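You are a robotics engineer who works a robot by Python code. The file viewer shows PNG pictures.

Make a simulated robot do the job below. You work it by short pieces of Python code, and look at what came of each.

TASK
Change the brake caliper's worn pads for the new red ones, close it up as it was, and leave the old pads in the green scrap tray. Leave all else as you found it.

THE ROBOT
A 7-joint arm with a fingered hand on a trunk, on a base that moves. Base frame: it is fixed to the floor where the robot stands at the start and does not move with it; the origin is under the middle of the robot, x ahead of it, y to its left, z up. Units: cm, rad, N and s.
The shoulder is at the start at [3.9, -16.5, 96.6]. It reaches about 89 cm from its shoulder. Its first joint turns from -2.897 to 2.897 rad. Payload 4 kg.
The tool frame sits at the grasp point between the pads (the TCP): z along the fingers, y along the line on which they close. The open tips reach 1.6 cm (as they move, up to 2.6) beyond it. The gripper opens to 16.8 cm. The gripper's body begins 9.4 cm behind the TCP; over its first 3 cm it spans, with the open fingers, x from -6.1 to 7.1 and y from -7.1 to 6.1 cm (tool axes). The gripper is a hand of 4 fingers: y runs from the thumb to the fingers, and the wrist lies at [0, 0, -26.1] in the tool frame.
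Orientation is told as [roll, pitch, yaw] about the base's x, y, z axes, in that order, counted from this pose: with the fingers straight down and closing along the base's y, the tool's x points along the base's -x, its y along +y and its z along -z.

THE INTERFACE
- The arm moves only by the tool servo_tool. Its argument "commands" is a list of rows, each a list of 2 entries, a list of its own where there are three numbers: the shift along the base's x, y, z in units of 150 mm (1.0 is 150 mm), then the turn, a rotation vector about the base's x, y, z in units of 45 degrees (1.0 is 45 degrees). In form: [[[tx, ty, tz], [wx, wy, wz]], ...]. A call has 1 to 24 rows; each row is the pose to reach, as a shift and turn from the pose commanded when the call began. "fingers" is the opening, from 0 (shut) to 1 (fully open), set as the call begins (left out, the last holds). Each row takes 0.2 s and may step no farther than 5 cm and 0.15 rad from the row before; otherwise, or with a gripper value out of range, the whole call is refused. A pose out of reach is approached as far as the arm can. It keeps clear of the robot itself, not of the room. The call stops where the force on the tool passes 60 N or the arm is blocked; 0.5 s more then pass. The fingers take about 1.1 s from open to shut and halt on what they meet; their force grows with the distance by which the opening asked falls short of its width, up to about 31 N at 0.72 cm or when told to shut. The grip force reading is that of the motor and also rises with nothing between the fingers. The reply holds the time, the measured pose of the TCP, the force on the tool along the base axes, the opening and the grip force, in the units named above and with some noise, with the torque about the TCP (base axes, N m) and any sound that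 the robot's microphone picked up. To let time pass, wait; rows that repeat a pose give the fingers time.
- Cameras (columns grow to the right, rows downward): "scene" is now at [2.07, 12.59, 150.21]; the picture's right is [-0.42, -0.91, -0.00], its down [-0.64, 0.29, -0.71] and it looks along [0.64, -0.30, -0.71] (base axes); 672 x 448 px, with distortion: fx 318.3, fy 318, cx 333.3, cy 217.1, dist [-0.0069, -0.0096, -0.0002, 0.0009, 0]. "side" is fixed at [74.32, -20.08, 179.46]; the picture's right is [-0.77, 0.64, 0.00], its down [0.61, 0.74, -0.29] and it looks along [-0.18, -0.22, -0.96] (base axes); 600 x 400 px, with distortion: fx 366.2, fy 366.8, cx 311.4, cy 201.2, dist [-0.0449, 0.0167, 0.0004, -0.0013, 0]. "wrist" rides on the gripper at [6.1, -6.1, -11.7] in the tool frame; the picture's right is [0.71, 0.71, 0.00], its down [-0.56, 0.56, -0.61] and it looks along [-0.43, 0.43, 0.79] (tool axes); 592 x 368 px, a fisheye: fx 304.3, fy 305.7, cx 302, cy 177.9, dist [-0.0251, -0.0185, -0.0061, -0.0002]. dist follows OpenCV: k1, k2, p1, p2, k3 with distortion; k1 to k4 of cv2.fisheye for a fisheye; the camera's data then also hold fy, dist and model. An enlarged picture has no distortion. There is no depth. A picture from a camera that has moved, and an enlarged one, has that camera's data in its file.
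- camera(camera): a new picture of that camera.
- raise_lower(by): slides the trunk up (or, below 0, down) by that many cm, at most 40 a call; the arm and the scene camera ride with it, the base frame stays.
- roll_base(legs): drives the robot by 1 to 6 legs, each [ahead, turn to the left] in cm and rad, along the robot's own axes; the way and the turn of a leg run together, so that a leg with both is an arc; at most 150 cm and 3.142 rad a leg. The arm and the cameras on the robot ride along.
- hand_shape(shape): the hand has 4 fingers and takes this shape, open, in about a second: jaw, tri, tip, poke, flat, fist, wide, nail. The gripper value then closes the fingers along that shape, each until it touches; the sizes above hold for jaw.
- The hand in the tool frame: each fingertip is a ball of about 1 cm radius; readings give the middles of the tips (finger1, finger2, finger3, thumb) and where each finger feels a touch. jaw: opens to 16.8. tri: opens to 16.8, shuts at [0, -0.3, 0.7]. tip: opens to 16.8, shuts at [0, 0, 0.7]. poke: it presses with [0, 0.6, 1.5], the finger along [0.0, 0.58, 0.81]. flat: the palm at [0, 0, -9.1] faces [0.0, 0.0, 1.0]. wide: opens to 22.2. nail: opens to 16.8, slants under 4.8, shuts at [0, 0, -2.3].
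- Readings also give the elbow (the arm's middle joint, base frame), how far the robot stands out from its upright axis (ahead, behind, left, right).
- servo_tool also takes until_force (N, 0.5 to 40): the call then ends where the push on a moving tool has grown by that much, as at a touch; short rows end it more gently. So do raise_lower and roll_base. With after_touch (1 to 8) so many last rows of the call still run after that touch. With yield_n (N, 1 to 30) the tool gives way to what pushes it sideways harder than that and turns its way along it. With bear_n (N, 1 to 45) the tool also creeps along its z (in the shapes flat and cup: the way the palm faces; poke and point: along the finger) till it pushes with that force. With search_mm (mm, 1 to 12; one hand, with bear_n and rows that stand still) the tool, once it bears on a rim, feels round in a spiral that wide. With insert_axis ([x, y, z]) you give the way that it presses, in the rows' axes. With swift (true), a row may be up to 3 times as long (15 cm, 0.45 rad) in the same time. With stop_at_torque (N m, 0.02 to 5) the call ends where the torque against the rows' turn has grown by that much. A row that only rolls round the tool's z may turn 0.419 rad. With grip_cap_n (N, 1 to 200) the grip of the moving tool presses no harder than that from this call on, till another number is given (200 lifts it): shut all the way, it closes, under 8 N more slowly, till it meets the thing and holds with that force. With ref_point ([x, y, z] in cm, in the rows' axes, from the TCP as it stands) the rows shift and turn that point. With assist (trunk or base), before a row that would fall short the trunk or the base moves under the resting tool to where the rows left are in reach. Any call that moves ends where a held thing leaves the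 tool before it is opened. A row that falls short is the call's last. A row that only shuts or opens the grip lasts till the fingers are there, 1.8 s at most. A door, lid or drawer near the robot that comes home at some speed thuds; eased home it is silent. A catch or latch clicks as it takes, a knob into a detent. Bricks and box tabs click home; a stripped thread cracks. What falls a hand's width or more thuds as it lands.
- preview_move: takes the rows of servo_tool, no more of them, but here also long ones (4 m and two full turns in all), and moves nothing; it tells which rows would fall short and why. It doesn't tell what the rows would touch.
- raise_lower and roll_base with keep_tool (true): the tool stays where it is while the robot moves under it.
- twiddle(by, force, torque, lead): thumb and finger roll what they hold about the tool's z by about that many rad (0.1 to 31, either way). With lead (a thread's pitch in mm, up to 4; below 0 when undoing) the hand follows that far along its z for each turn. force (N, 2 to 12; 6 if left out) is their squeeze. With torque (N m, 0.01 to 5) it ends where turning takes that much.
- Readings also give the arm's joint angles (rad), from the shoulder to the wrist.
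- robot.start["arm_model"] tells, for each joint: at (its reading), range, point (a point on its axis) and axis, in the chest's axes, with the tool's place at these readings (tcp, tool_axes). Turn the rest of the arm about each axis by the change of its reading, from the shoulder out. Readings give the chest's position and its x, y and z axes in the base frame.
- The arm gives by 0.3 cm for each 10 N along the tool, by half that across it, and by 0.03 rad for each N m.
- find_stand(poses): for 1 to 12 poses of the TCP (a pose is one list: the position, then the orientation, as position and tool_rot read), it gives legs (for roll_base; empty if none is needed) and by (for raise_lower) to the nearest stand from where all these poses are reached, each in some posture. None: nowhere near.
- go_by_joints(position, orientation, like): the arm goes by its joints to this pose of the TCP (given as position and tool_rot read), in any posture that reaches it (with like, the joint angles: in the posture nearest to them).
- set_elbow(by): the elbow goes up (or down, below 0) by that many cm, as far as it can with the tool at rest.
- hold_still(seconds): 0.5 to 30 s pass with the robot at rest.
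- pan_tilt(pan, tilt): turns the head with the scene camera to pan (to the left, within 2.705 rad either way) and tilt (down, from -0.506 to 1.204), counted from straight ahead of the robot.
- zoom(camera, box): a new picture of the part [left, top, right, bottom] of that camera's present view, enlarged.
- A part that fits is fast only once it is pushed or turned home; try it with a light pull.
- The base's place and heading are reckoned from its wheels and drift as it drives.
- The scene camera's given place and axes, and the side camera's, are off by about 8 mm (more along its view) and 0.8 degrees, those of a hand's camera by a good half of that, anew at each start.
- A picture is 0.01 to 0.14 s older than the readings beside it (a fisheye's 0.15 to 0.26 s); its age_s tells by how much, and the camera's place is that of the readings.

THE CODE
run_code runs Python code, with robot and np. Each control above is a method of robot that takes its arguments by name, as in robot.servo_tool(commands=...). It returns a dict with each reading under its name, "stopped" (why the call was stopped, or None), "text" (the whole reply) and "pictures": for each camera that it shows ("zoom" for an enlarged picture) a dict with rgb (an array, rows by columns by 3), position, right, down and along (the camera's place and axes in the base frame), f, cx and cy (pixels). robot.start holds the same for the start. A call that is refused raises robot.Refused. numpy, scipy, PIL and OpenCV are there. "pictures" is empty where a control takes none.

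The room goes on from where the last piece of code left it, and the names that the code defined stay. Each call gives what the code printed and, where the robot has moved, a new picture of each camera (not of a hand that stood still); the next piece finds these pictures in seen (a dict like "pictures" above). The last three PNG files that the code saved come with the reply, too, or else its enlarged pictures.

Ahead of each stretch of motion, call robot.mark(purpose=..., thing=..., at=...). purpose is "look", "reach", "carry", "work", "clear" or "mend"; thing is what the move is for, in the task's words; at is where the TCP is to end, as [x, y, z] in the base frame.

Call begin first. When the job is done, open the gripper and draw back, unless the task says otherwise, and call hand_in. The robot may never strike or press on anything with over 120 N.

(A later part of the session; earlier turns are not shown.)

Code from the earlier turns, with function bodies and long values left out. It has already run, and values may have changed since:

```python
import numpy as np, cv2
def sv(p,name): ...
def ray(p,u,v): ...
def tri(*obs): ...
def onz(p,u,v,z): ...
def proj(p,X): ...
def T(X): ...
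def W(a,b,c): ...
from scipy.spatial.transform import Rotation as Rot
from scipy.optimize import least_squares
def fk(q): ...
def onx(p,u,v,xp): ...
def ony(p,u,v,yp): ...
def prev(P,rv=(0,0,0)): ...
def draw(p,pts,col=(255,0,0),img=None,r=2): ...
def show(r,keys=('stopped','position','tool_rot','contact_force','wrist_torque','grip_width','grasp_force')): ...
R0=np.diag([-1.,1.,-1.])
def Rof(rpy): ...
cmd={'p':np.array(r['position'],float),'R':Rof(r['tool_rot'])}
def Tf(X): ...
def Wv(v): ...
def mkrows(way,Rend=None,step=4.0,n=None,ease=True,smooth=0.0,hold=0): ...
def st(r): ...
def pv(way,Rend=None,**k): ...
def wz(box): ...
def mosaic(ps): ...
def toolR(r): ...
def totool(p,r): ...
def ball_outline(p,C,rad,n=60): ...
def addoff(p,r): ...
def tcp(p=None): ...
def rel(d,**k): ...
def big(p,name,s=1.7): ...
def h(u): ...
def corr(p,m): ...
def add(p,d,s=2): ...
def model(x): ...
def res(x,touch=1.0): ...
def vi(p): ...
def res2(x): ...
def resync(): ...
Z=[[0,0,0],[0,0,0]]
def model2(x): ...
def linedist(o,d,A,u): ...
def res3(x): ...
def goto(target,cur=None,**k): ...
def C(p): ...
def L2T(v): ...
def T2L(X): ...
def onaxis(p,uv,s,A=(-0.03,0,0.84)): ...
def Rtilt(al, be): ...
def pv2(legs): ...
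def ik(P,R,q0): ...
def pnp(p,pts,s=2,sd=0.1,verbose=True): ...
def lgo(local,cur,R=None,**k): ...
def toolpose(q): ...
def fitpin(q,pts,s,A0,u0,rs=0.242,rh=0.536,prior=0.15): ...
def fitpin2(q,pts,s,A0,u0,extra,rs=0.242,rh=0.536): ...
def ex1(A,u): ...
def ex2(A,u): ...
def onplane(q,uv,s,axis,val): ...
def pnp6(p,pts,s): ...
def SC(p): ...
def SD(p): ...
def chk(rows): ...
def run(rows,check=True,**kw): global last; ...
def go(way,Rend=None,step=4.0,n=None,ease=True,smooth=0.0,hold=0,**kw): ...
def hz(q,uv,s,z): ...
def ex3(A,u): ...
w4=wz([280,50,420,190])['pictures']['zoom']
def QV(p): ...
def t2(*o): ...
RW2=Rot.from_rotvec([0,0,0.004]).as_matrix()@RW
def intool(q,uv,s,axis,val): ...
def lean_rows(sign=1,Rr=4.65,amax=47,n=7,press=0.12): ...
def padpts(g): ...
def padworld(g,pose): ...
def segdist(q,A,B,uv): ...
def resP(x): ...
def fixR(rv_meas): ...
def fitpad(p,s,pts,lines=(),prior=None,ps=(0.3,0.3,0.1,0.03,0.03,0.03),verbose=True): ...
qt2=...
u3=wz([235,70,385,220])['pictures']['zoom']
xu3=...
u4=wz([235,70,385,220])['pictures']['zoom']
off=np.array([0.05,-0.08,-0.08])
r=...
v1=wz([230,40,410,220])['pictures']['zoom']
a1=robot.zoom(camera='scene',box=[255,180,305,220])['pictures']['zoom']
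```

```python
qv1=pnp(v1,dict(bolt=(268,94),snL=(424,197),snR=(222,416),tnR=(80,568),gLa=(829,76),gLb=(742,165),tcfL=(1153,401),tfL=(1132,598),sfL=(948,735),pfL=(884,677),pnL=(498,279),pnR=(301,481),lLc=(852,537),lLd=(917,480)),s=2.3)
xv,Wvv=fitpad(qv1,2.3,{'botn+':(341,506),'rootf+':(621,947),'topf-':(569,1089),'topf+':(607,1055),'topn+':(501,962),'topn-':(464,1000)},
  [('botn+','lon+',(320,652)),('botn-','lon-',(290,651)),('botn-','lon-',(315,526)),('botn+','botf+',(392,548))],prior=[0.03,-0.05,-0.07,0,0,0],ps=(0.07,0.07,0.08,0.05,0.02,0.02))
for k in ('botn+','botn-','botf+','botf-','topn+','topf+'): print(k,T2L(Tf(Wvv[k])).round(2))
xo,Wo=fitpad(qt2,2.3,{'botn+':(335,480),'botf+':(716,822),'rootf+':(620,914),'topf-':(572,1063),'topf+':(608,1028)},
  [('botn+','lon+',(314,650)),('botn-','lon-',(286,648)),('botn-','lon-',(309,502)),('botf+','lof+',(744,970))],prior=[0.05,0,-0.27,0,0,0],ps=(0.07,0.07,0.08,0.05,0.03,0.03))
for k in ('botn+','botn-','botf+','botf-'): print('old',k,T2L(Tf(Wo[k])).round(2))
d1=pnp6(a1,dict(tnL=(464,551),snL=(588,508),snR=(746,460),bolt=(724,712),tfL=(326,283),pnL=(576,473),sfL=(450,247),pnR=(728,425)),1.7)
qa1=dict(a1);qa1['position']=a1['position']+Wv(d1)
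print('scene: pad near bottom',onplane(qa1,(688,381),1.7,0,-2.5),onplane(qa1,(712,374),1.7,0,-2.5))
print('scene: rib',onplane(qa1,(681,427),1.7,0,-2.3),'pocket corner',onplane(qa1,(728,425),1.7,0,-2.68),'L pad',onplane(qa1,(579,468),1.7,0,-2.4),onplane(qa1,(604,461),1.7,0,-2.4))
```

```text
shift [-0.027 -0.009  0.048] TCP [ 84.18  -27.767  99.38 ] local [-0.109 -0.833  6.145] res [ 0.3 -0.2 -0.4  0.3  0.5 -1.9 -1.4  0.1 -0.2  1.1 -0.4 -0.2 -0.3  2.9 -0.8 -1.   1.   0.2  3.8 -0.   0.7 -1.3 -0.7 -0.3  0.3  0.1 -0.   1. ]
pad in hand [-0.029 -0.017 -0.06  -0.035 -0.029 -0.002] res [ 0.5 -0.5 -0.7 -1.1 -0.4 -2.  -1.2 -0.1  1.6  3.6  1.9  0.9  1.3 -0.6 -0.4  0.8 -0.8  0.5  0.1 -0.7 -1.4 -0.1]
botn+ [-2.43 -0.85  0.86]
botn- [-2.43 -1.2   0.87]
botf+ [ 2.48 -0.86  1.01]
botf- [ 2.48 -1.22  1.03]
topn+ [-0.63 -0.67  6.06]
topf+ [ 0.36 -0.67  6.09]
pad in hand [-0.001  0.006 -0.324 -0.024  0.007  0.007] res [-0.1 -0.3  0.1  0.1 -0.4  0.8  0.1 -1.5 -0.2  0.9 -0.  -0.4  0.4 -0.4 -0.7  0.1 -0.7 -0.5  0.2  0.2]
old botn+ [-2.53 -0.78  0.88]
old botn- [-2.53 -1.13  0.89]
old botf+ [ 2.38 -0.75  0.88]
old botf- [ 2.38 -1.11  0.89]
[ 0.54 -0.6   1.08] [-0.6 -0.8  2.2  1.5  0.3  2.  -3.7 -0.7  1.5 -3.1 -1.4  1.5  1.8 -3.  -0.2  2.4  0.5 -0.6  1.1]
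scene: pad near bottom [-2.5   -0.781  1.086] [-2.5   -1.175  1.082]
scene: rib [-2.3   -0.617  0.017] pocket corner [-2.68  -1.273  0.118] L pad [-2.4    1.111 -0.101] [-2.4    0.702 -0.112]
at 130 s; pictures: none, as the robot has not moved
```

```python
robot.mark(purpose='work',thing='new red pad, seat it in the right slot',at=list(Wv(L2T((-0.14,-0.88,1.75))).round(1)))
zs=[0.35,0.7,1.0,1.25,1.6,2.1,2.7,3.3,3.8,4.1,4.3,4.45,4.6,4.7]
ys=[0.035,0.035,0.035,0.035,0.03,0.02,0,-0.02,-0.04,-0.05,-0.05,-0.05,-0.05,-0.05]
rows=[[list(W(-0.04,y,-z)/15),[0,0,0]] for y,z in zip(ys,zs)]
r=run(rows,until_force=3.5)
print(r['fingertips'],tcp())
v2=wz([230,40,410,220])['pictures']['zoom'];big(v2,'a.png',2.3)
```

```text
t 133.8 stop: stopped in row 14: the force on the tool changed by as much as was asked; the commanded pose now lies on the row's line, as far along as the tool got | T [ 84.21 -27.92  94.95] cmd [ 84.2  -27.95  94.91] rot [ 0.003 -0.003  0.001] F [-0.4 -0.7  0.8] M [ 0.03  0.06 -0.01] w 1.46 g 10.4
    touch : [None, [0.01, 0.91, 0.61], None, [-0.05, -0.76, 0.58]]
    joints allow a turn about the tool's z of : [3.665, -3.491]
    stopped in row 14 : the force on the tool changed by as much as was asked; the commanded pose now lies on the row's line, as far along as the tool got
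[[9.83, 0.01, 0.5], [-0.02, 1.59, 0.53], [-9.77, -0.09, 0.44], [-0.06, -1.39, 0.63]] (array([ 84.183, -27.979,  94.865]), array([-0.0031, -0.0026,  0.002 ]))
at 134 s; pictures: scene, wrist, side, a.png
```

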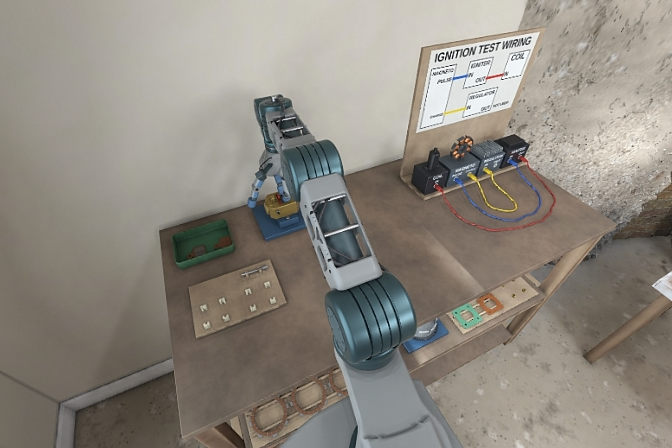

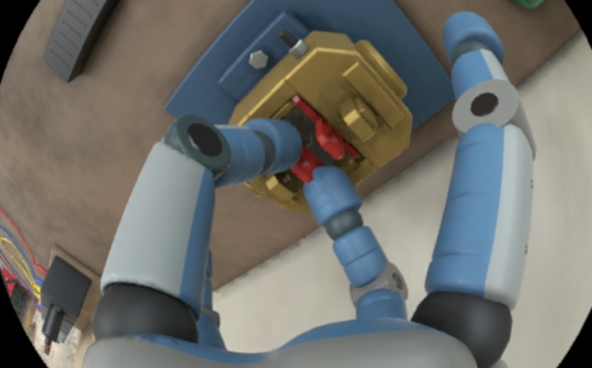

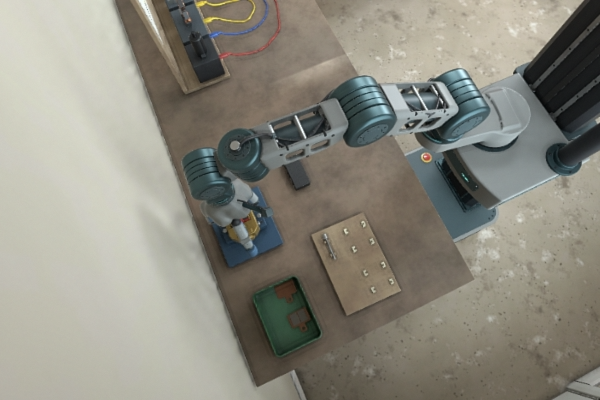

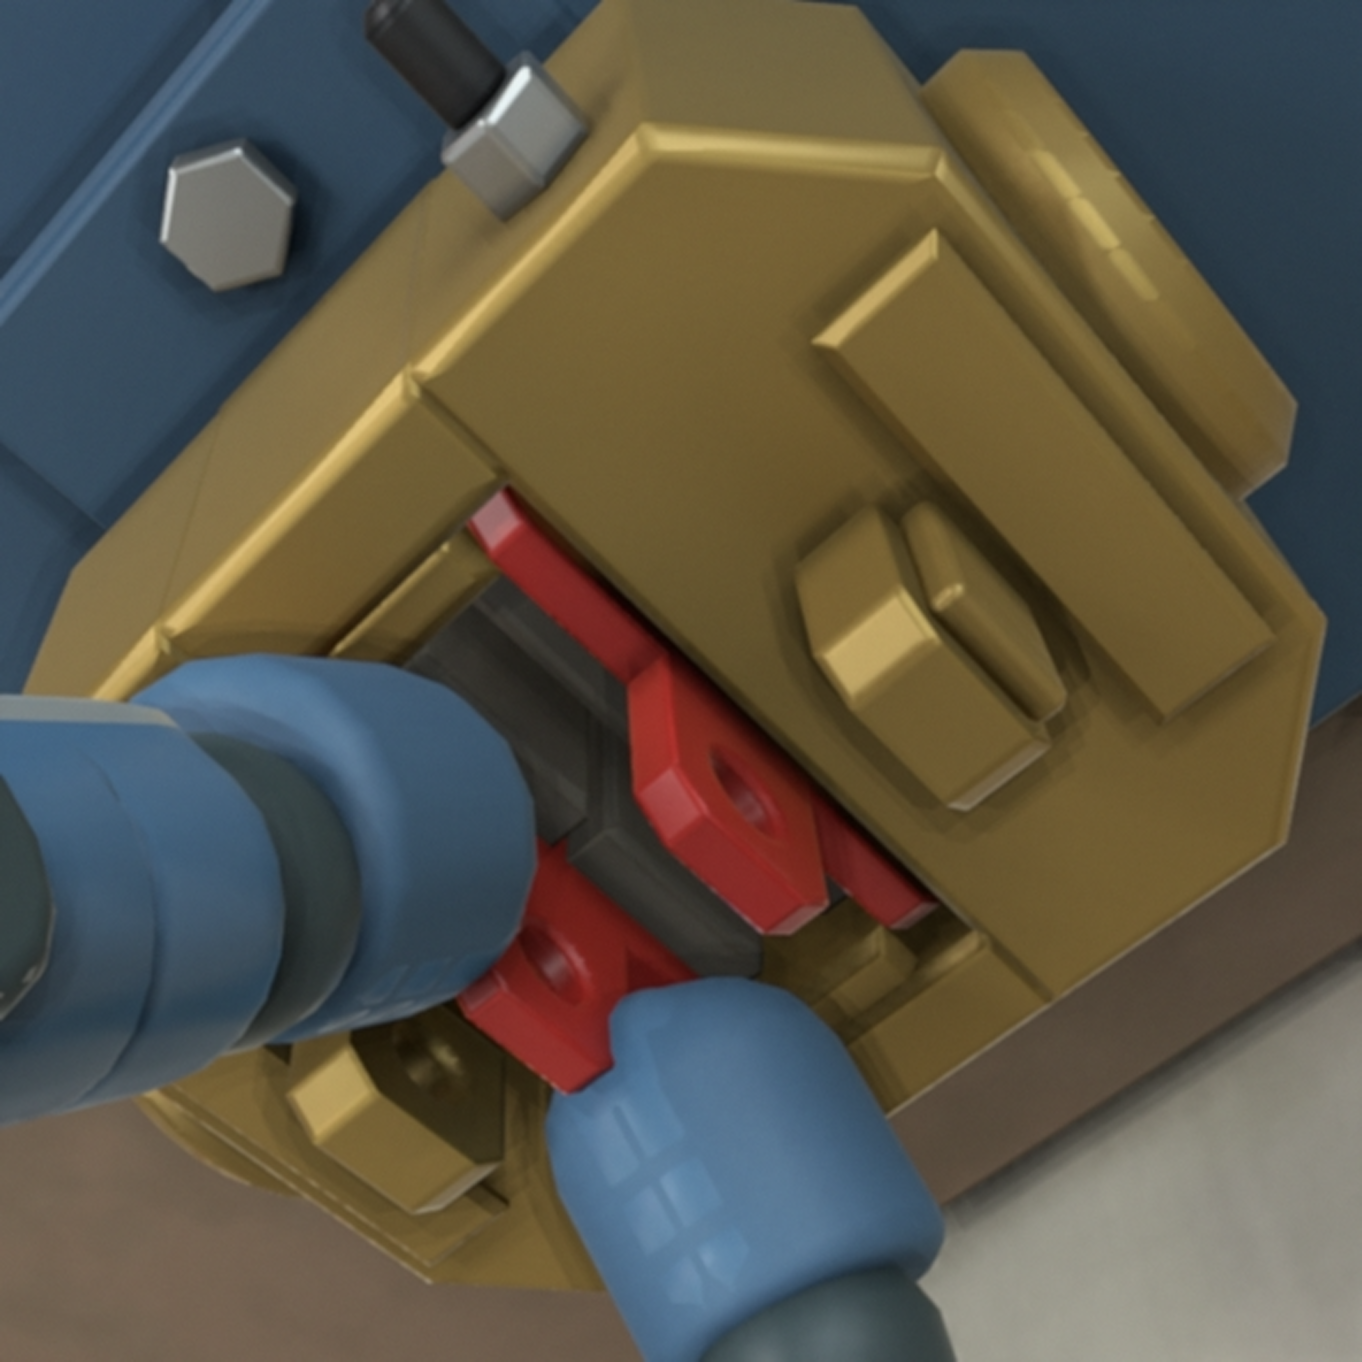

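```python
robot.mark(purpose='clear',thing='new red pad (right)',at=list(Wv(Tf(cmd['p'])+[-0.5,0,3]).round(1)))
r=run([[[0,0,0.04/15],[0,0,0]],[[0,0,0.12/15],[0,0,0]],[[0,0,1.0/15],[0,0,0]],[list(W(-0.3,0,2.6)/15),[0,0,0]]],fingers=0.13)
robot.mark(purpose='reach',thing='pad retaining pin',at=list(W(66.4,-15.75,87.9).round(1)))
fixR([-0.002,-0.0026,0.002])
AL2=np.radians(12)
RK=Rot.from_rotvec([0,0,-0.025]).as_matrix()@Rtilt(AL2,0)
r=go([(78,-25,98),(67.5,-16.5,94.5),(66.45,-15.8,92),(66.45,-15.8,89.4)],RK,step=3.6,smooth=2,hold=2)
print(r['fingertips'],tcp())
x1=wz([270,50,420,200])['pictures']['zoom'];big(x1,'a.png',2)
k6=robot.zoom(camera='side',box=[216,198,262,238])['pictures']['zoom'];big(k6,'b.png',2)
```

```text
t 135.6 stop: None | T [ 83.78 -27.84  97.5 ] cmd [ 83.9  -27.95  97.51] rot [ 0.003 -0.003  0.001] F [-0.4 -0.   0. ] M [ 0.05 -0.03 -0.04] w 2.14 g 0.0
    joints allow a turn about the tool's z of : [3.665, -3.491]
t 138.2 stop: None | T [ 66.49 -15.71  89.31] cmd [ 66.45 -15.8   89.4 ] rot [ 0.     0.21  -0.019] F [0.6 1.3 0.4] M [-0.03  0.   -0.01] w 2.14 g 0.0
    mean force : [0.24, -0.01, -0.89]
    joints allow a turn about the tool's z of : [2.967, -3.491]
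[[12.39, -0.06, -1.32], [0.02, 1.95, 0.71], [-12.4, 0.0, -1.2], [0.04, -2.05, 0.68]] (array([ 66.43 , -15.693,  89.403]), array([ 0.2109, -0.0006, -0.0203]))
at 138 s; pictures: scene, wrist, side, a.png, b.png
```

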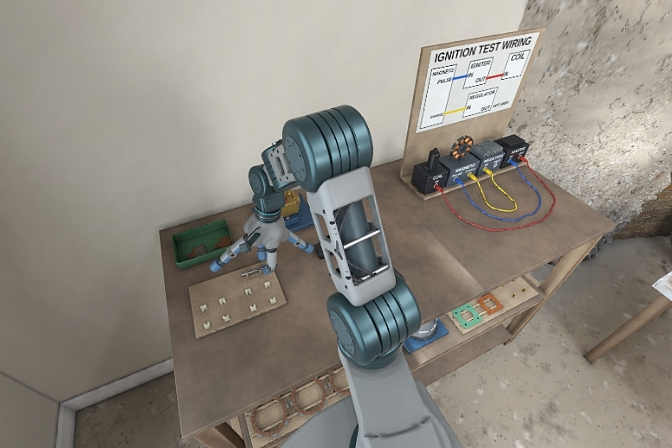

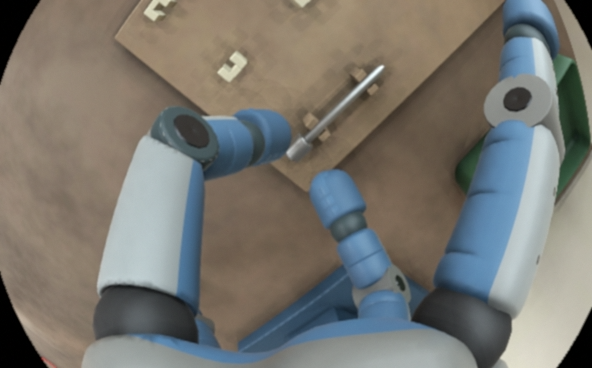

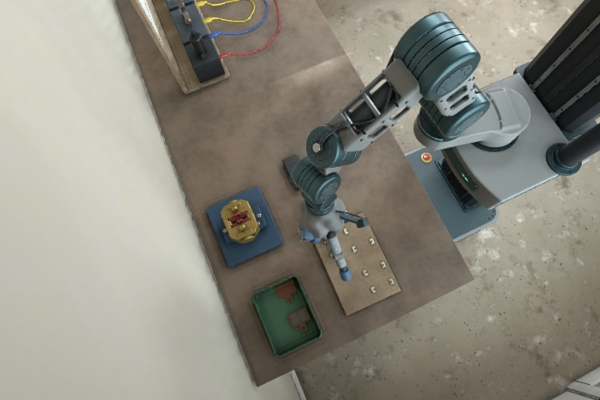

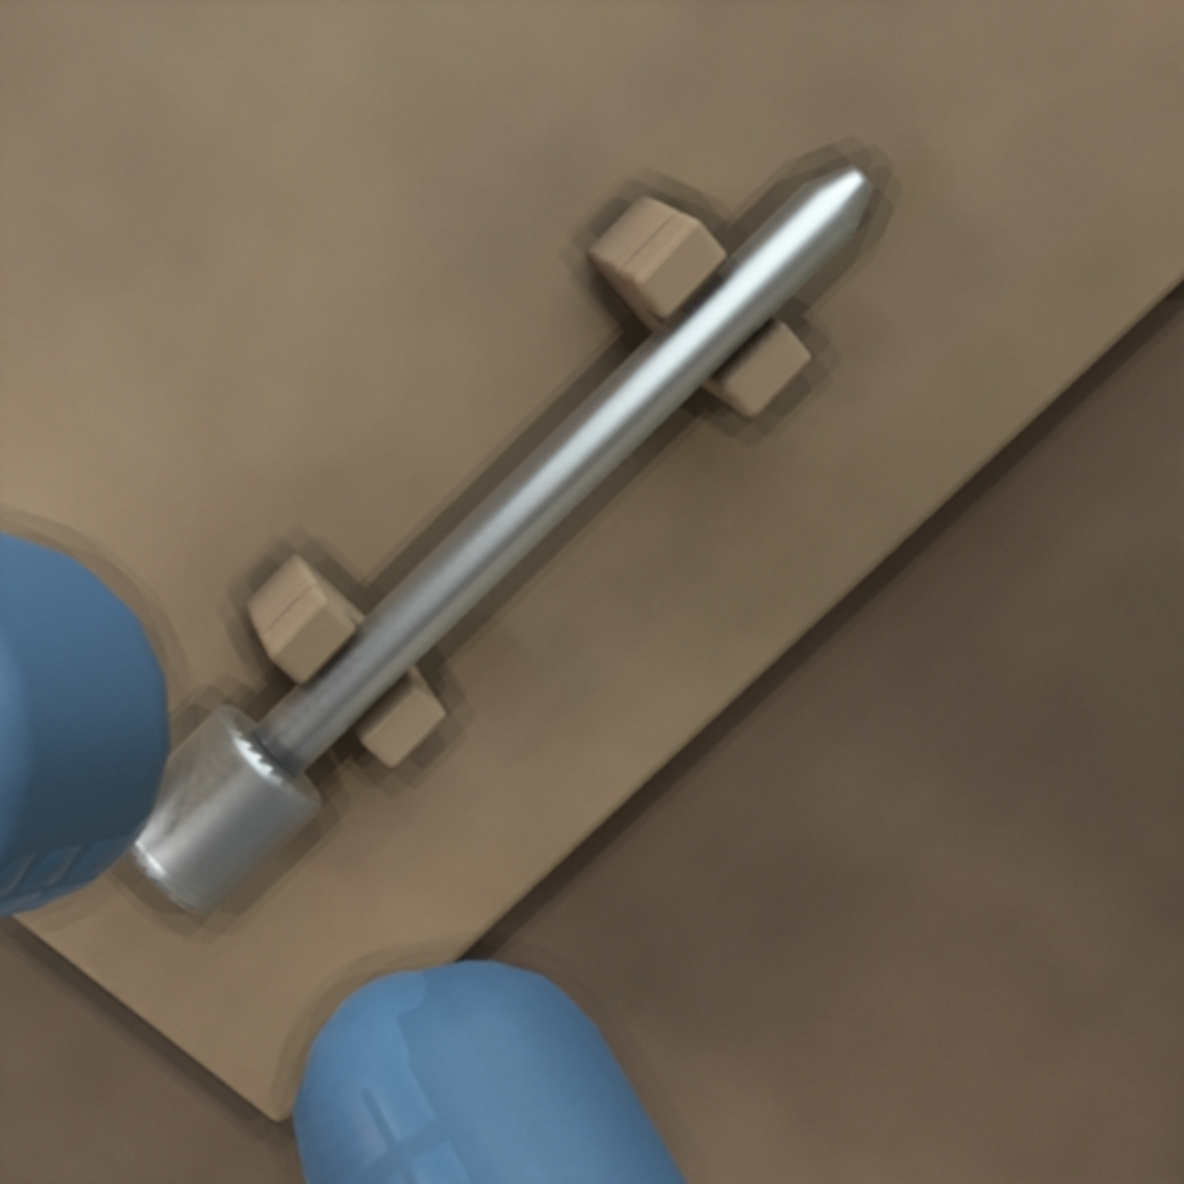

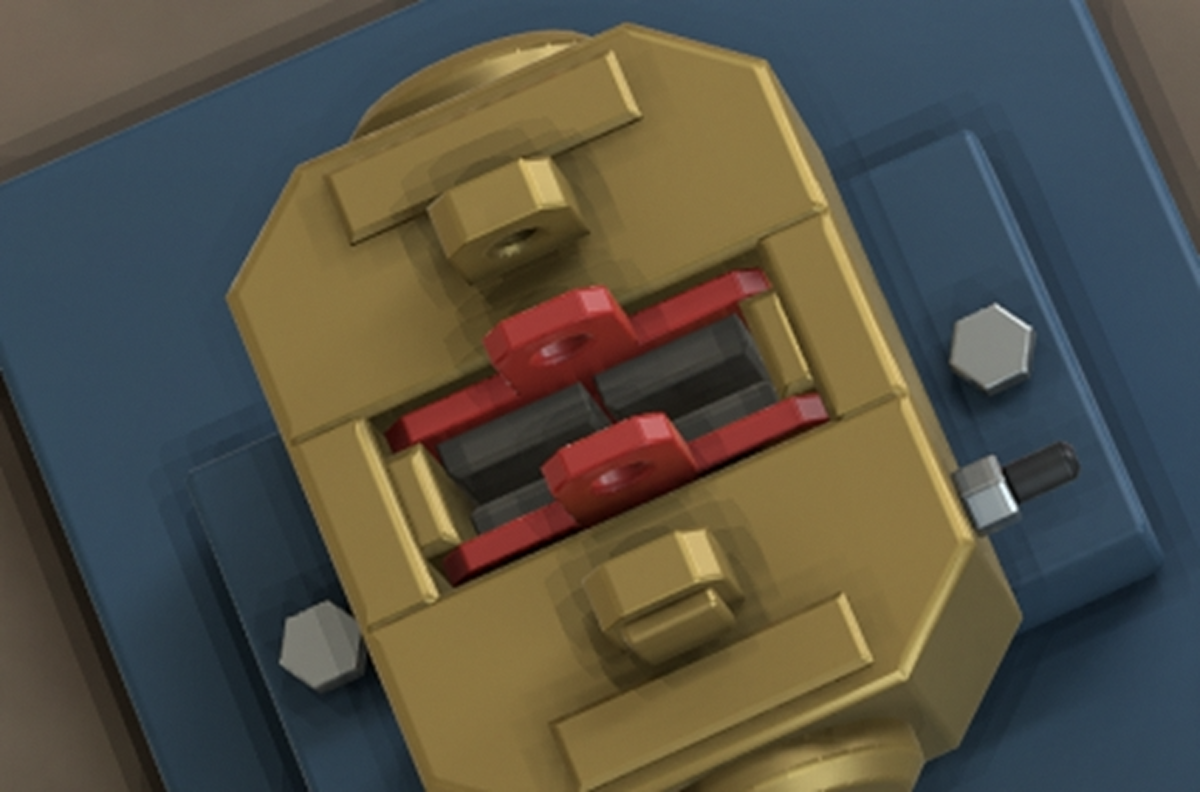

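```python
qw4=C(w4)
fk4=[(297,848),(361,786),(402,942),(467,881),(746,431),(824,354),(848,546),(925,476)]
fk1=[(302,683),(357,630),(391,767),(446,714),(662,322),(725,255),(750,417),(811,356)]
FZ=87.17
FX=np.array([Wv(hz(qw4,uv,2,FZ)) for uv in fk4]); print(np.round([Tf(x) for x in FX],2)[:,:2].tolist())
def shiftfit(p,X,uvs,s,sd=0.1):
    q=C(p);uv=(np.array(uvs,float)+.5)/s-.5
    def f(d):
        qq=dict(q);qq['position']=q['position']+Wv(d);return np.r_[(proj(qq,X)-uv).ravel()/1.0,d/sd]
    so=least_squares(f,np.zeros(3),loss='soft_l1');qq=dict(q);qq['position']=q['position']+Wv(so.x);qq['tcp']=tcp(p)[0]+so.x
    print('shift',so.x.round(3),qq['tcp'].round(3),so.fun.round(1));return qq
qx1=shiftfit(x1,FX,fk1,2)
pts=[((257,727),'s'),((304,770),'s'),((450,524),'s'),((500,572),'s'),((662,325),'s'),((706,379),'s'),((805,185),'s'),((857,234),'s'),((863,176),'tip'),((276,751),'in'),((222,704),'h'),((172,753),'h'),((319,812),'h'),((215,905),'h')]
A,u=fitpin2(qx1,pts,2,np.array([66.4,-14.8,87.0]),np.array([0.025,0]),lambda A,u:[(A[2]-(FZ-0.15))/0.03,u[2]/0.005])
ud=np.array([u[0],1,u[1]]);ud/=np.linalg.norm(ud); print(A.round(3),u.round(3))
ball=A-ud*0.76+[0,0,0.05]
tT=ball-Tf(cmd['R']@R0@[0,0,0.7]); d=tT-qx1['tcp']; print(tT,d)
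```

```text
[[66.14, -14.28], [66.13, -13.72], [67.14, -14.31], [67.12, -13.74], [66.22, -10.73], [66.2, -10.15], [67.21, -10.75], [67.21, -10.19]]
shift [ 0.071 -0.073 -0.016] [ 66.501 -15.766  89.387] [ 0.7  0.8 -0.8 -0.9  1.2  0.7 -0.5 -0.8  1.3 -0.6 -0.1 -0.6 -0.2  0.6 -1.2  1.1  0.7 -0.7 -0.2]
res [-1.1  0.5  3.4 -2.3  0.1  0.1 -0.2  0.5  0.   0.2  0.  -0.  -0.   0.  -0.2  0.1  1.4 -1.1  0.   0.1 -0.   0.   0. ] L,r [5.682 0.243 0.536]
[ 66.409 -14.815  87.021] [0.035 0.   ]
[ 66.37882495 -15.7195792   87.75535837] [-0.12181425  0.04592174 -1.63174189]
at 138 s; pictures: none, as the robot has not moved
```

```python
import inspect
print(cmd, d, tT, A, u)
p=wz([235,20,455,220])['pictures']['zoom']
big(p,'cur.png',1)
```

```text
{'p': array([ 59.92680564, -32.77225146,  89.4       ]), 'R': array([[-0.28157753,  0.95767005, -0.05985115],
       [-0.93674267, -0.28786814, -0.1991108 ],
       [-0.20791169,  0.        ,  0.9781476 ]])} [-0.12181425  0.04592174 -1.63174189] [ 66.37882495 -15.7195792   87.75535837] [ 66.40918881 -14.81455656  87.02075528] [0.03518727 0.00013196]
at 138 s; pictures: cur.png
```

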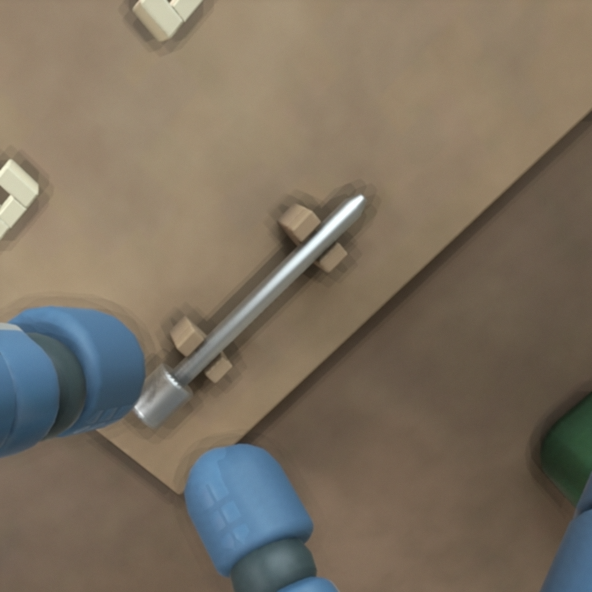

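```python
robot.mark(purpose='reach',thing='pin',at=list(Wv(tT)))
RK2=Rot.from_rotvec([0,0,-0.01]).as_matrix()@cmd['R']
r=rel(d,Rend=RK2,n=4,hold=2,until_force=4)
print(tcp())
print({k:r[k] for k in r if 'tip' in k or 'touch' in k})
p=wz([235,20,455,220])['pictures']['zoom']
big(p,'cur.png',1.5)
```

```text
t 139.5 stop: None | T [ 66.28 -15.73  87.69] cmd [ 66.33 -15.75  87.77] rot [ 0.     0.211 -0.03 ] F [ 0.3 -0.3  0.5] M [ 0.    0.02 -0.01] w 2.14 g 0.1
    mean force : [0.36, -0.12, 0.81]
    touch : [None, [-0.59, 2.08, 1.76], None, None]
    joints allow a turn about the tool's z of : [2.967, -3.491]
(array([ 66.177, -15.619,  87.896]), array([ 0.2101, -0.0048, -0.0281]))
{'fingertips': [[12.39, -0.06, -1.32], [0.02, 1.95, 0.71], [-12.4, 0.0, -1.2], [0.04, -2.05, 0.68]], 'touch': [None, [-0.59, 2.08, 1.76], None, None]}
at 140 s; pictures: scene, wrist, side, cur.png
```

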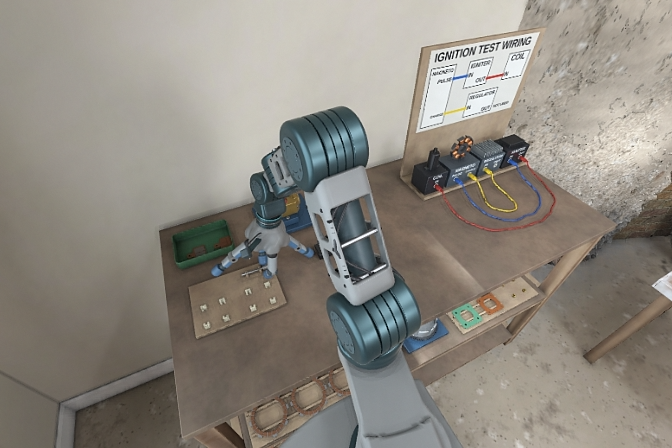

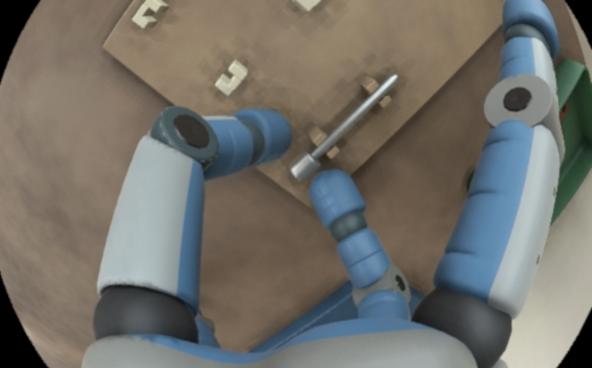

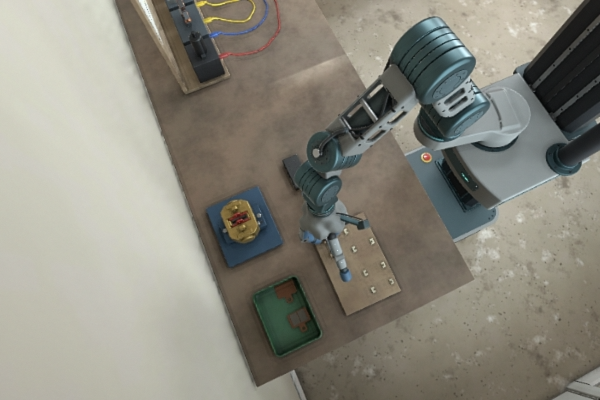

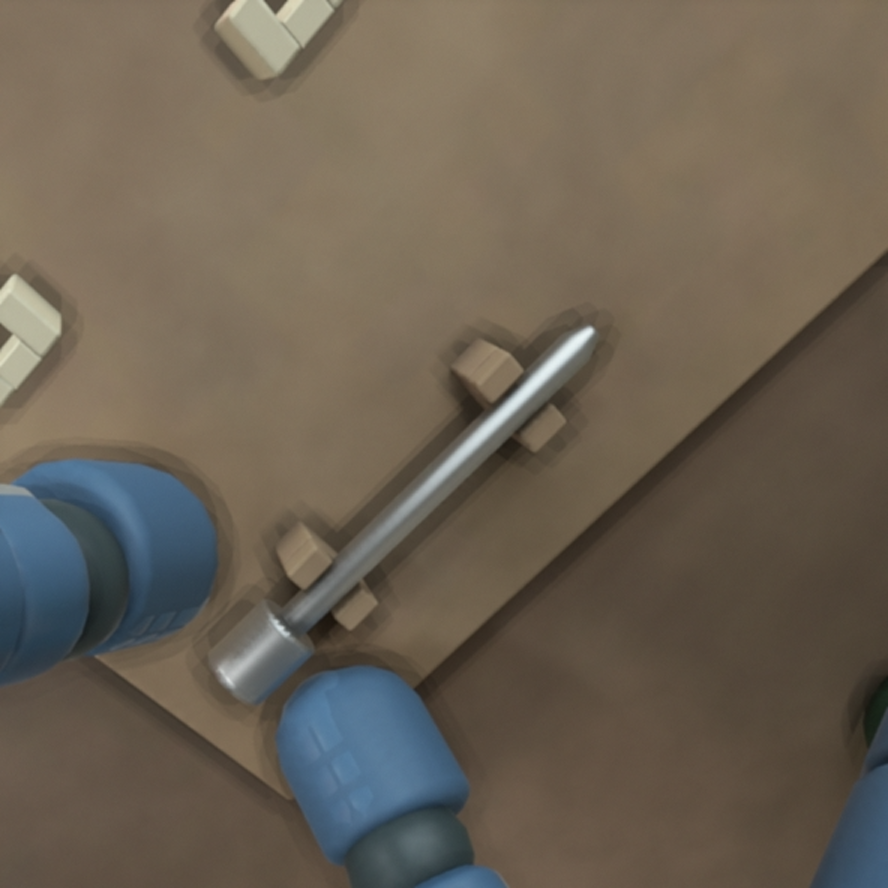

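```python
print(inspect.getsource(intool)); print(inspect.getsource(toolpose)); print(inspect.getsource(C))
p=wz([270,115,350,195])['pictures']['zoom']; pk1=p
big(p,'cur.png',1.5)
q=C(p)
pz=wz([235,20,455,220])['pictures']['zoom']; q=C(pz)
for nm,uv in dict(tip=(592,330),inn=(290,627),end=(232,681)).items():
    X=onplane(q,uv,1.5,2,87.02); print(nm,X, intool(q,X) )
```

```text
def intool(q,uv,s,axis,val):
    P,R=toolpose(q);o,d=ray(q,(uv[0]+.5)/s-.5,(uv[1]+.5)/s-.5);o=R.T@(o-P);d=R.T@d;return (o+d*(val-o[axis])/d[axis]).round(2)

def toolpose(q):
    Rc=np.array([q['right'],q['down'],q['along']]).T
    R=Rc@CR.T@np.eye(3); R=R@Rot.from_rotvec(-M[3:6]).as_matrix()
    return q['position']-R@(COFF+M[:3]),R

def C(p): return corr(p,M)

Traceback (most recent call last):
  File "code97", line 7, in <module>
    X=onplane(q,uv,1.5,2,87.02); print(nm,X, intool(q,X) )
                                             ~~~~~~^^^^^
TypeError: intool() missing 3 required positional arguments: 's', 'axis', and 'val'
at 140 s; pictures: cur.png
```

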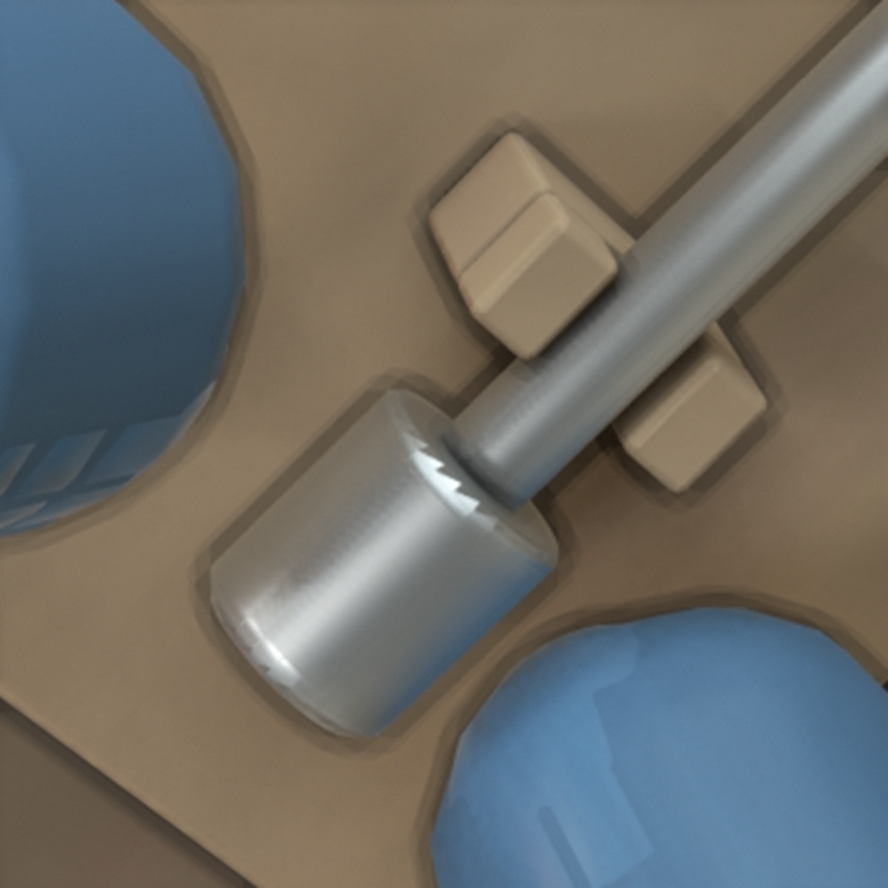

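```python
q=C(pk1)
pts=[((393,392),'h'),((213,572),'h'),((555,560),'h'),((378,732),'h'),((465,415),'s'),((535,495),'s'),((878,8),'s'),((886,160),'s'),((482,470),'in')]
A_,u_=fitpin2(q,pts,1.5,A,[0.035,0],lambda A,u:[(u[2])/0.01,(A[2]-87.02)/0.3])
P,R=toolpose(q)
U=np.array([u_[0],1,u_[1]]);U/=np.linalg.norm(U)
print(A_,u_,Tf(P))
for t in (0,-0.61,-1.22,5.68): print(t,(R.T@(Wv(A_+t*U)-P)).round(2))
for z in (0.5,0.7,0.9): print(z,intool(q,(482,470),1.5,2,z),intool(q,(292,655),1.5,2,z))
```

```text
res [ 0.4 -0.2 -0.8  0.1 -0.5  0.1  0.3  0.5  0.   0.1 -0.   0.   0.2 -0.3  0.  -0.1] L,r [5.68  0.244 0.533]
[ 66.39007119 -14.83672648  86.97534171] [0.03255016 0.00024419] [ 66.17720678 -15.61873245  87.89637004]
0 [0.58 0.19 1.07]
-0.61 [-0.02  0.19  0.94]
-1.22 [-0.61  0.18  0.81]
5.68 [6.13 0.21 2.25]
0.5 [ 0.83 -0.11  0.5 ] [-0.48  0.02  0.5 ]
0.7 [ 0.74 -0.01  0.7 ] [-0.59  0.13  0.7 ]
0.9 [0.65 0.1  0.9 ] [-0.7   0.24  0.9 ]
at 140 s; pictures: none, as the robot has not moved
```

```python
r=rel([0.15,0,-0.1],n=1,hold=1)
r=run([Z],fingers=0.03,grip_cap_n=9)
print({k:r[k] for k in r if 'tip' in k or 'touch' in k})
p=wz([235,20,455,220])['pictures']['zoom']
big(p,'cur.png',1.5)
```

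```text
t 140.0 stop: None | T [ 66.34 -15.66  87.67] cmd [ 66.48 -15.75  87.67] rot [ 0.     0.211 -0.028] F [-1.6  0.5  3.4] M [0.04 0.04 0.04] w 2.16 g 0.1
    touch : [None, [-0.62, 2.0, 1.75], None, [-0.69, -2.01, 1.8]]
    joints allow a turn about the tool's z of : [2.967, -3.491]
t 140.8 stop: None | T [ 66.38 -15.69  87.68] cmd [ 66.48 -15.75  87.67] rot [ 0.     0.211 -0.03 ] F [ 0.8 -0.2  1.7] M [-0.01 -0.02  0.04] w 1.0 g 8.6
    mean force : [-0.53, 0.29, 3.0]
    touch : [None, [-0.38, 1.13, 1.44], None, [-0.54, -1.21, 1.5]]
    joints allow a turn about the tool's z of : [2.967, -3.491]
{'fingertips': [[12.39, -0.06, -1.32], [-0.02, 1.5, 0.69], [-12.4, 0.0, -1.2], [-0.03, -1.38, 0.71]], 'touch': [None, [-0.38, 1.13, 1.44], None, [-0.54, -1.21, 1.5]]}
at 141 s; pictures: scene, wrist, side, cur.png
```

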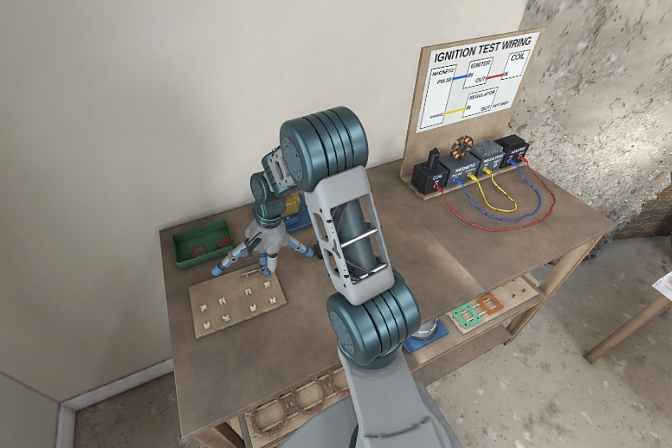

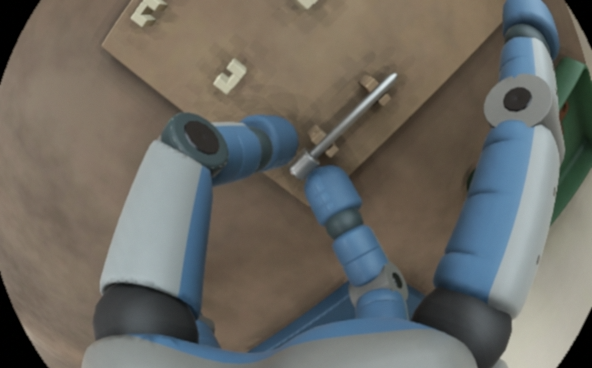

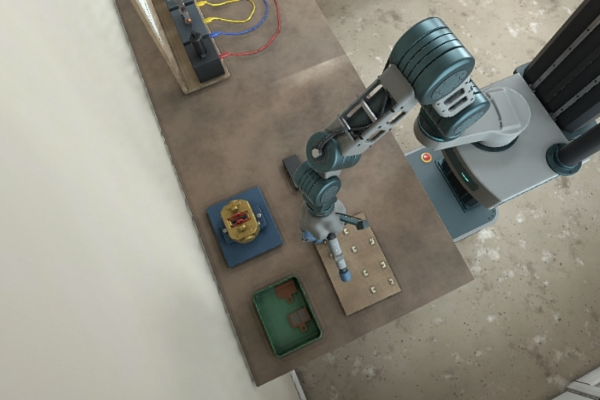

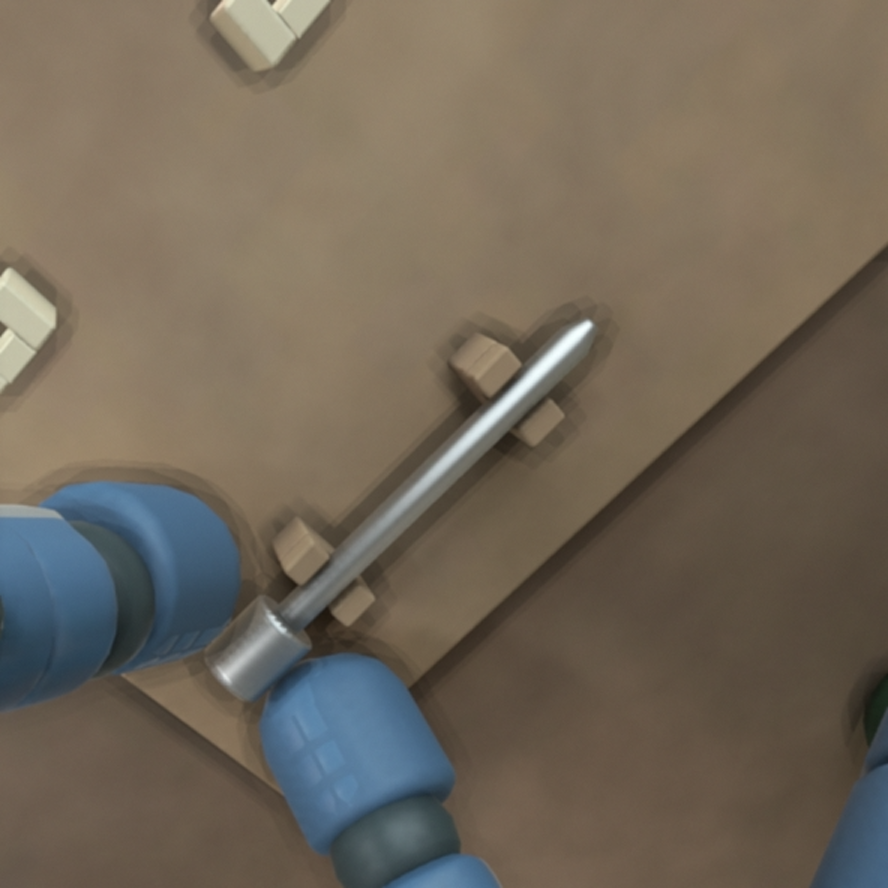

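```python
robot.mark(purpose='carry',thing='pin',at=list(Wv(L2T([-0.04,-9.7,1.4]))))
r=rel([0,0,2.5],n=3,hold=1)
print({k:r[k] for k in r if 'tip' in k or 'touch' in k})
p=wz([235,20,455,220])['pictures']['zoom']; pk2=p
big(p,'cur.png',2)
```

```text
t 141.8 stop: None | T [ 66.37 -15.64  90.18] cmd [ 66.48 -15.75  90.17] rot [ 0.002  0.211 -0.03 ] F [ 1.  -0.1  0.1] M [0.02 0.03 0.  ] w 1.03 g 3.9
    touch : [None, [-0.05, 0.45, 0.61], None, [-0.02, -0.55, 0.71]]
    joints allow a turn about the tool's z of : [2.967, -3.491]
{'fingertips': [[10.6, -0.02, -0.04], [0.05, 1.29, 0.64], [-10.8, -0.03, -0.18], [-0.04, -1.35, 0.65]], 'touch': [None, [-0.05, 0.45, 0.61], None, [-0.02, -0.55, 0.71]]}
at 142 s; pictures: scene, wrist, side, cur.png
```

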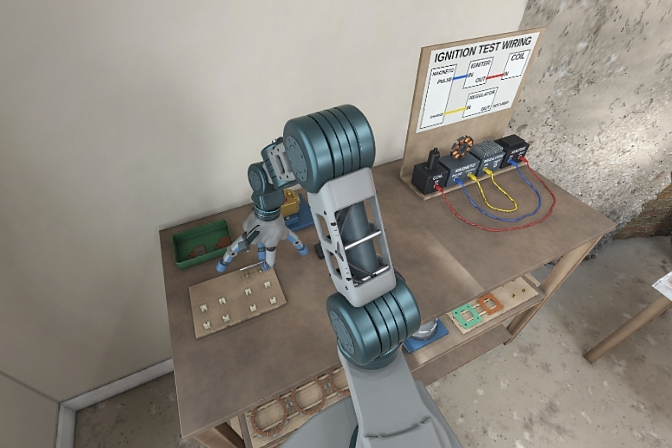

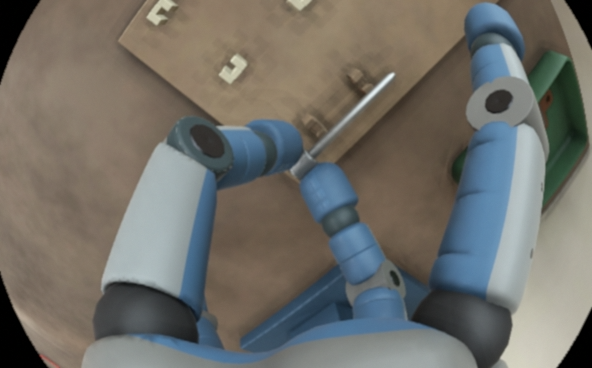

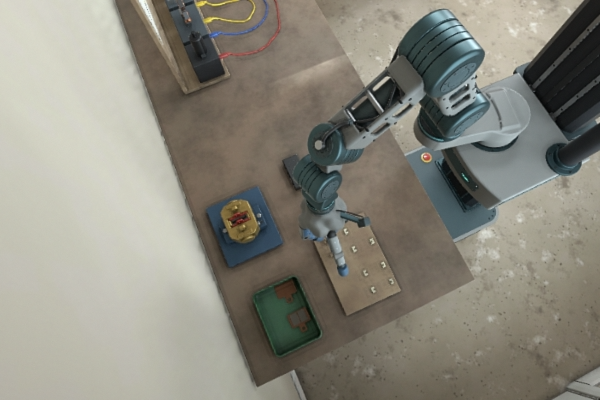

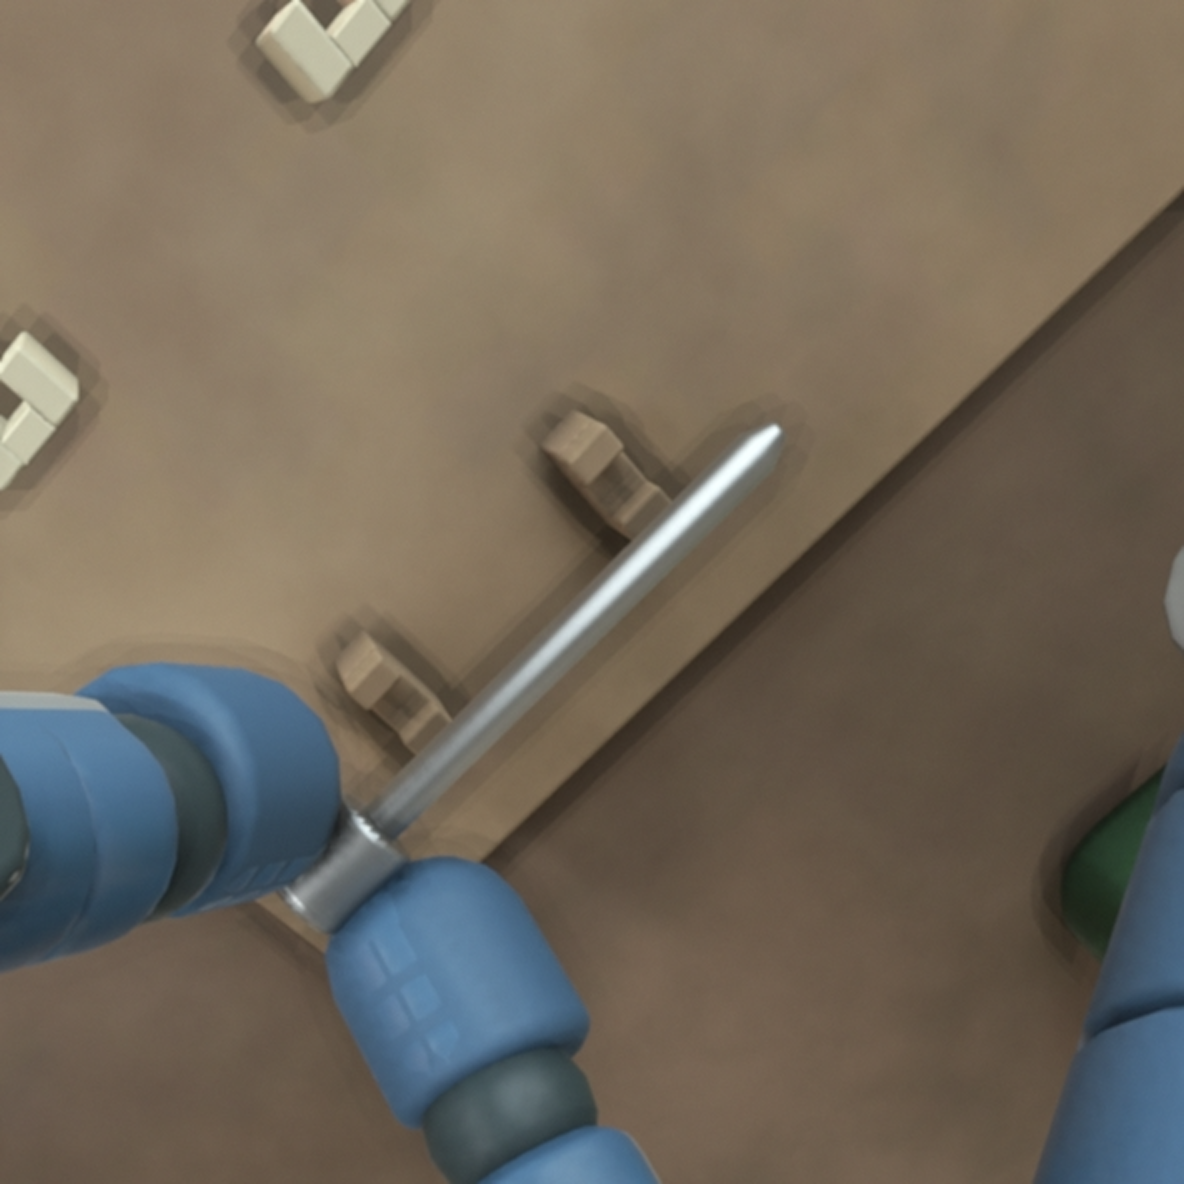

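```python
def Ryaw(a): return Rot.from_rotvec([0,0,a]).as_matrix()
BE=np.radians(13)
RP=Ryaw(0.004)@Rtilt(AL2,BE)
print(np.degrees(AL2))
tz=Tf(RP@R0@np.array([0,0,1.])) if 'R0' in globals() else None
print(tz, Tf(RP@R0@np.array([1.,0,0])))
pinch=L2T([-0.04,-9.7,0.87])
tP=pinch-0.68*tz
print(tP)
rows=mkrows([[68,-19,95],[76,-35,97.5],tP+[-1.0,-0.2,1.8],tP+[0,-0.2,0.7]],RP,step=3.5,smooth=3,hold=2)
print(len(rows))
print(robot.preview_move(commands=rows)['text'])
```

```text
12.000000000000002
[ 0.21920193  0.20879017 -0.95307774] [-0.05068216  0.9779527   0.20258293]
[ 84.13896243 -36.77514227  94.75282364]
14
every row is in reach
fingertips at the last pose, as now bent (base frame): [[73.6, -47.7, 97.6], [72.8, -58.0, 95.1], [69.2, -68.2, 93.3], [70.3, -57.4, 94.6]]
at 142 s; pictures: scene, wrist, side
```

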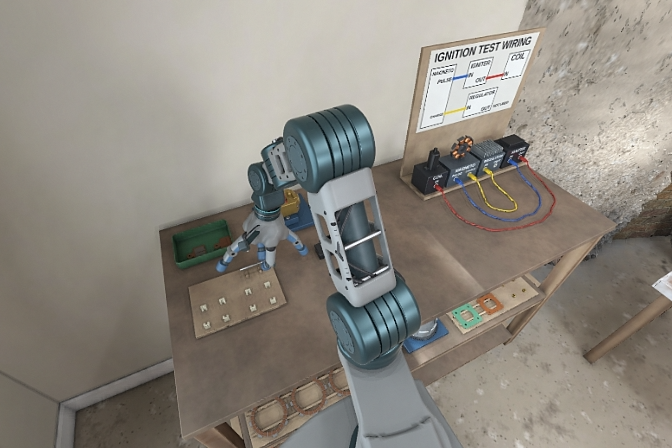

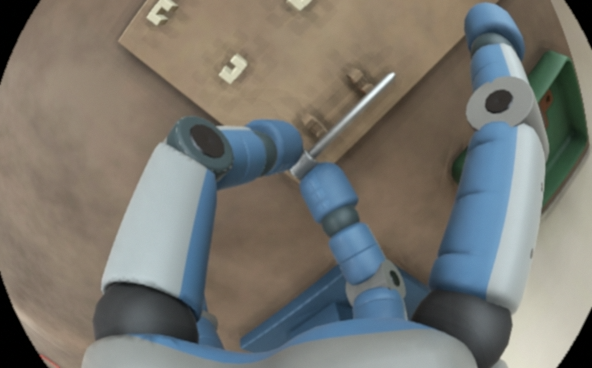

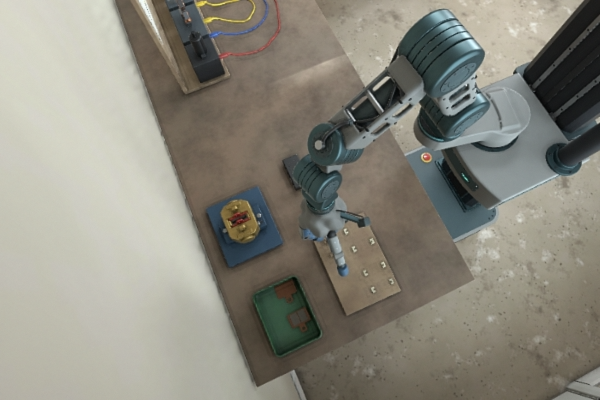

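```python
r=run(rows)
print({k:r[k] for k in r if 'tip' in k or 'touch' in k})
print(tcp(), T2L(tcp()[0]))
p=wz([235,20,455,220])['pictures']['zoom']; pk3=p
big(p,'cur.png',2)
s_=robot.zoom(camera='scene',box=[258,170,338,226])['pictures']['zoom']; sk3=s_
big(s_,'cur2.png',2)
```

```text
t 145.1 stop: None | T [ 83.98 -36.72  95.16] cmd [ 84.14 -36.98  95.45] rot [0.232 0.202 0.055] F [ 0.1 -0.3 -0.8] M [-0.01 -0.    0.01] w 0.87 g 4.3
    mean force : [0.22, -0.33, -0.28]
    touch : [None, [0.1, 0.53, 0.67], None, [0.04, -0.52, 0.65]]
    joints allow a turn about the tool's z of : [2.793, -3.84]
{'fingertips': [[10.38, 0.04, 0.11], [0.05, 1.29, 0.64], [-10.53, -0.02, 0.14], [-0.04, -1.35, 0.65]], 'touch': [None, [0.1, 0.53, 0.67], None, [0.04, -0.52, 0.65]]}
(array([ 84.105, -36.737,  95.389]), array([ 0.2092, -0.2261,  0.0286])) [-0.22347552 -9.80302754  2.15426923]
at 145 s; pictures: scene, wrist, side, cur.png, cur2.png
```

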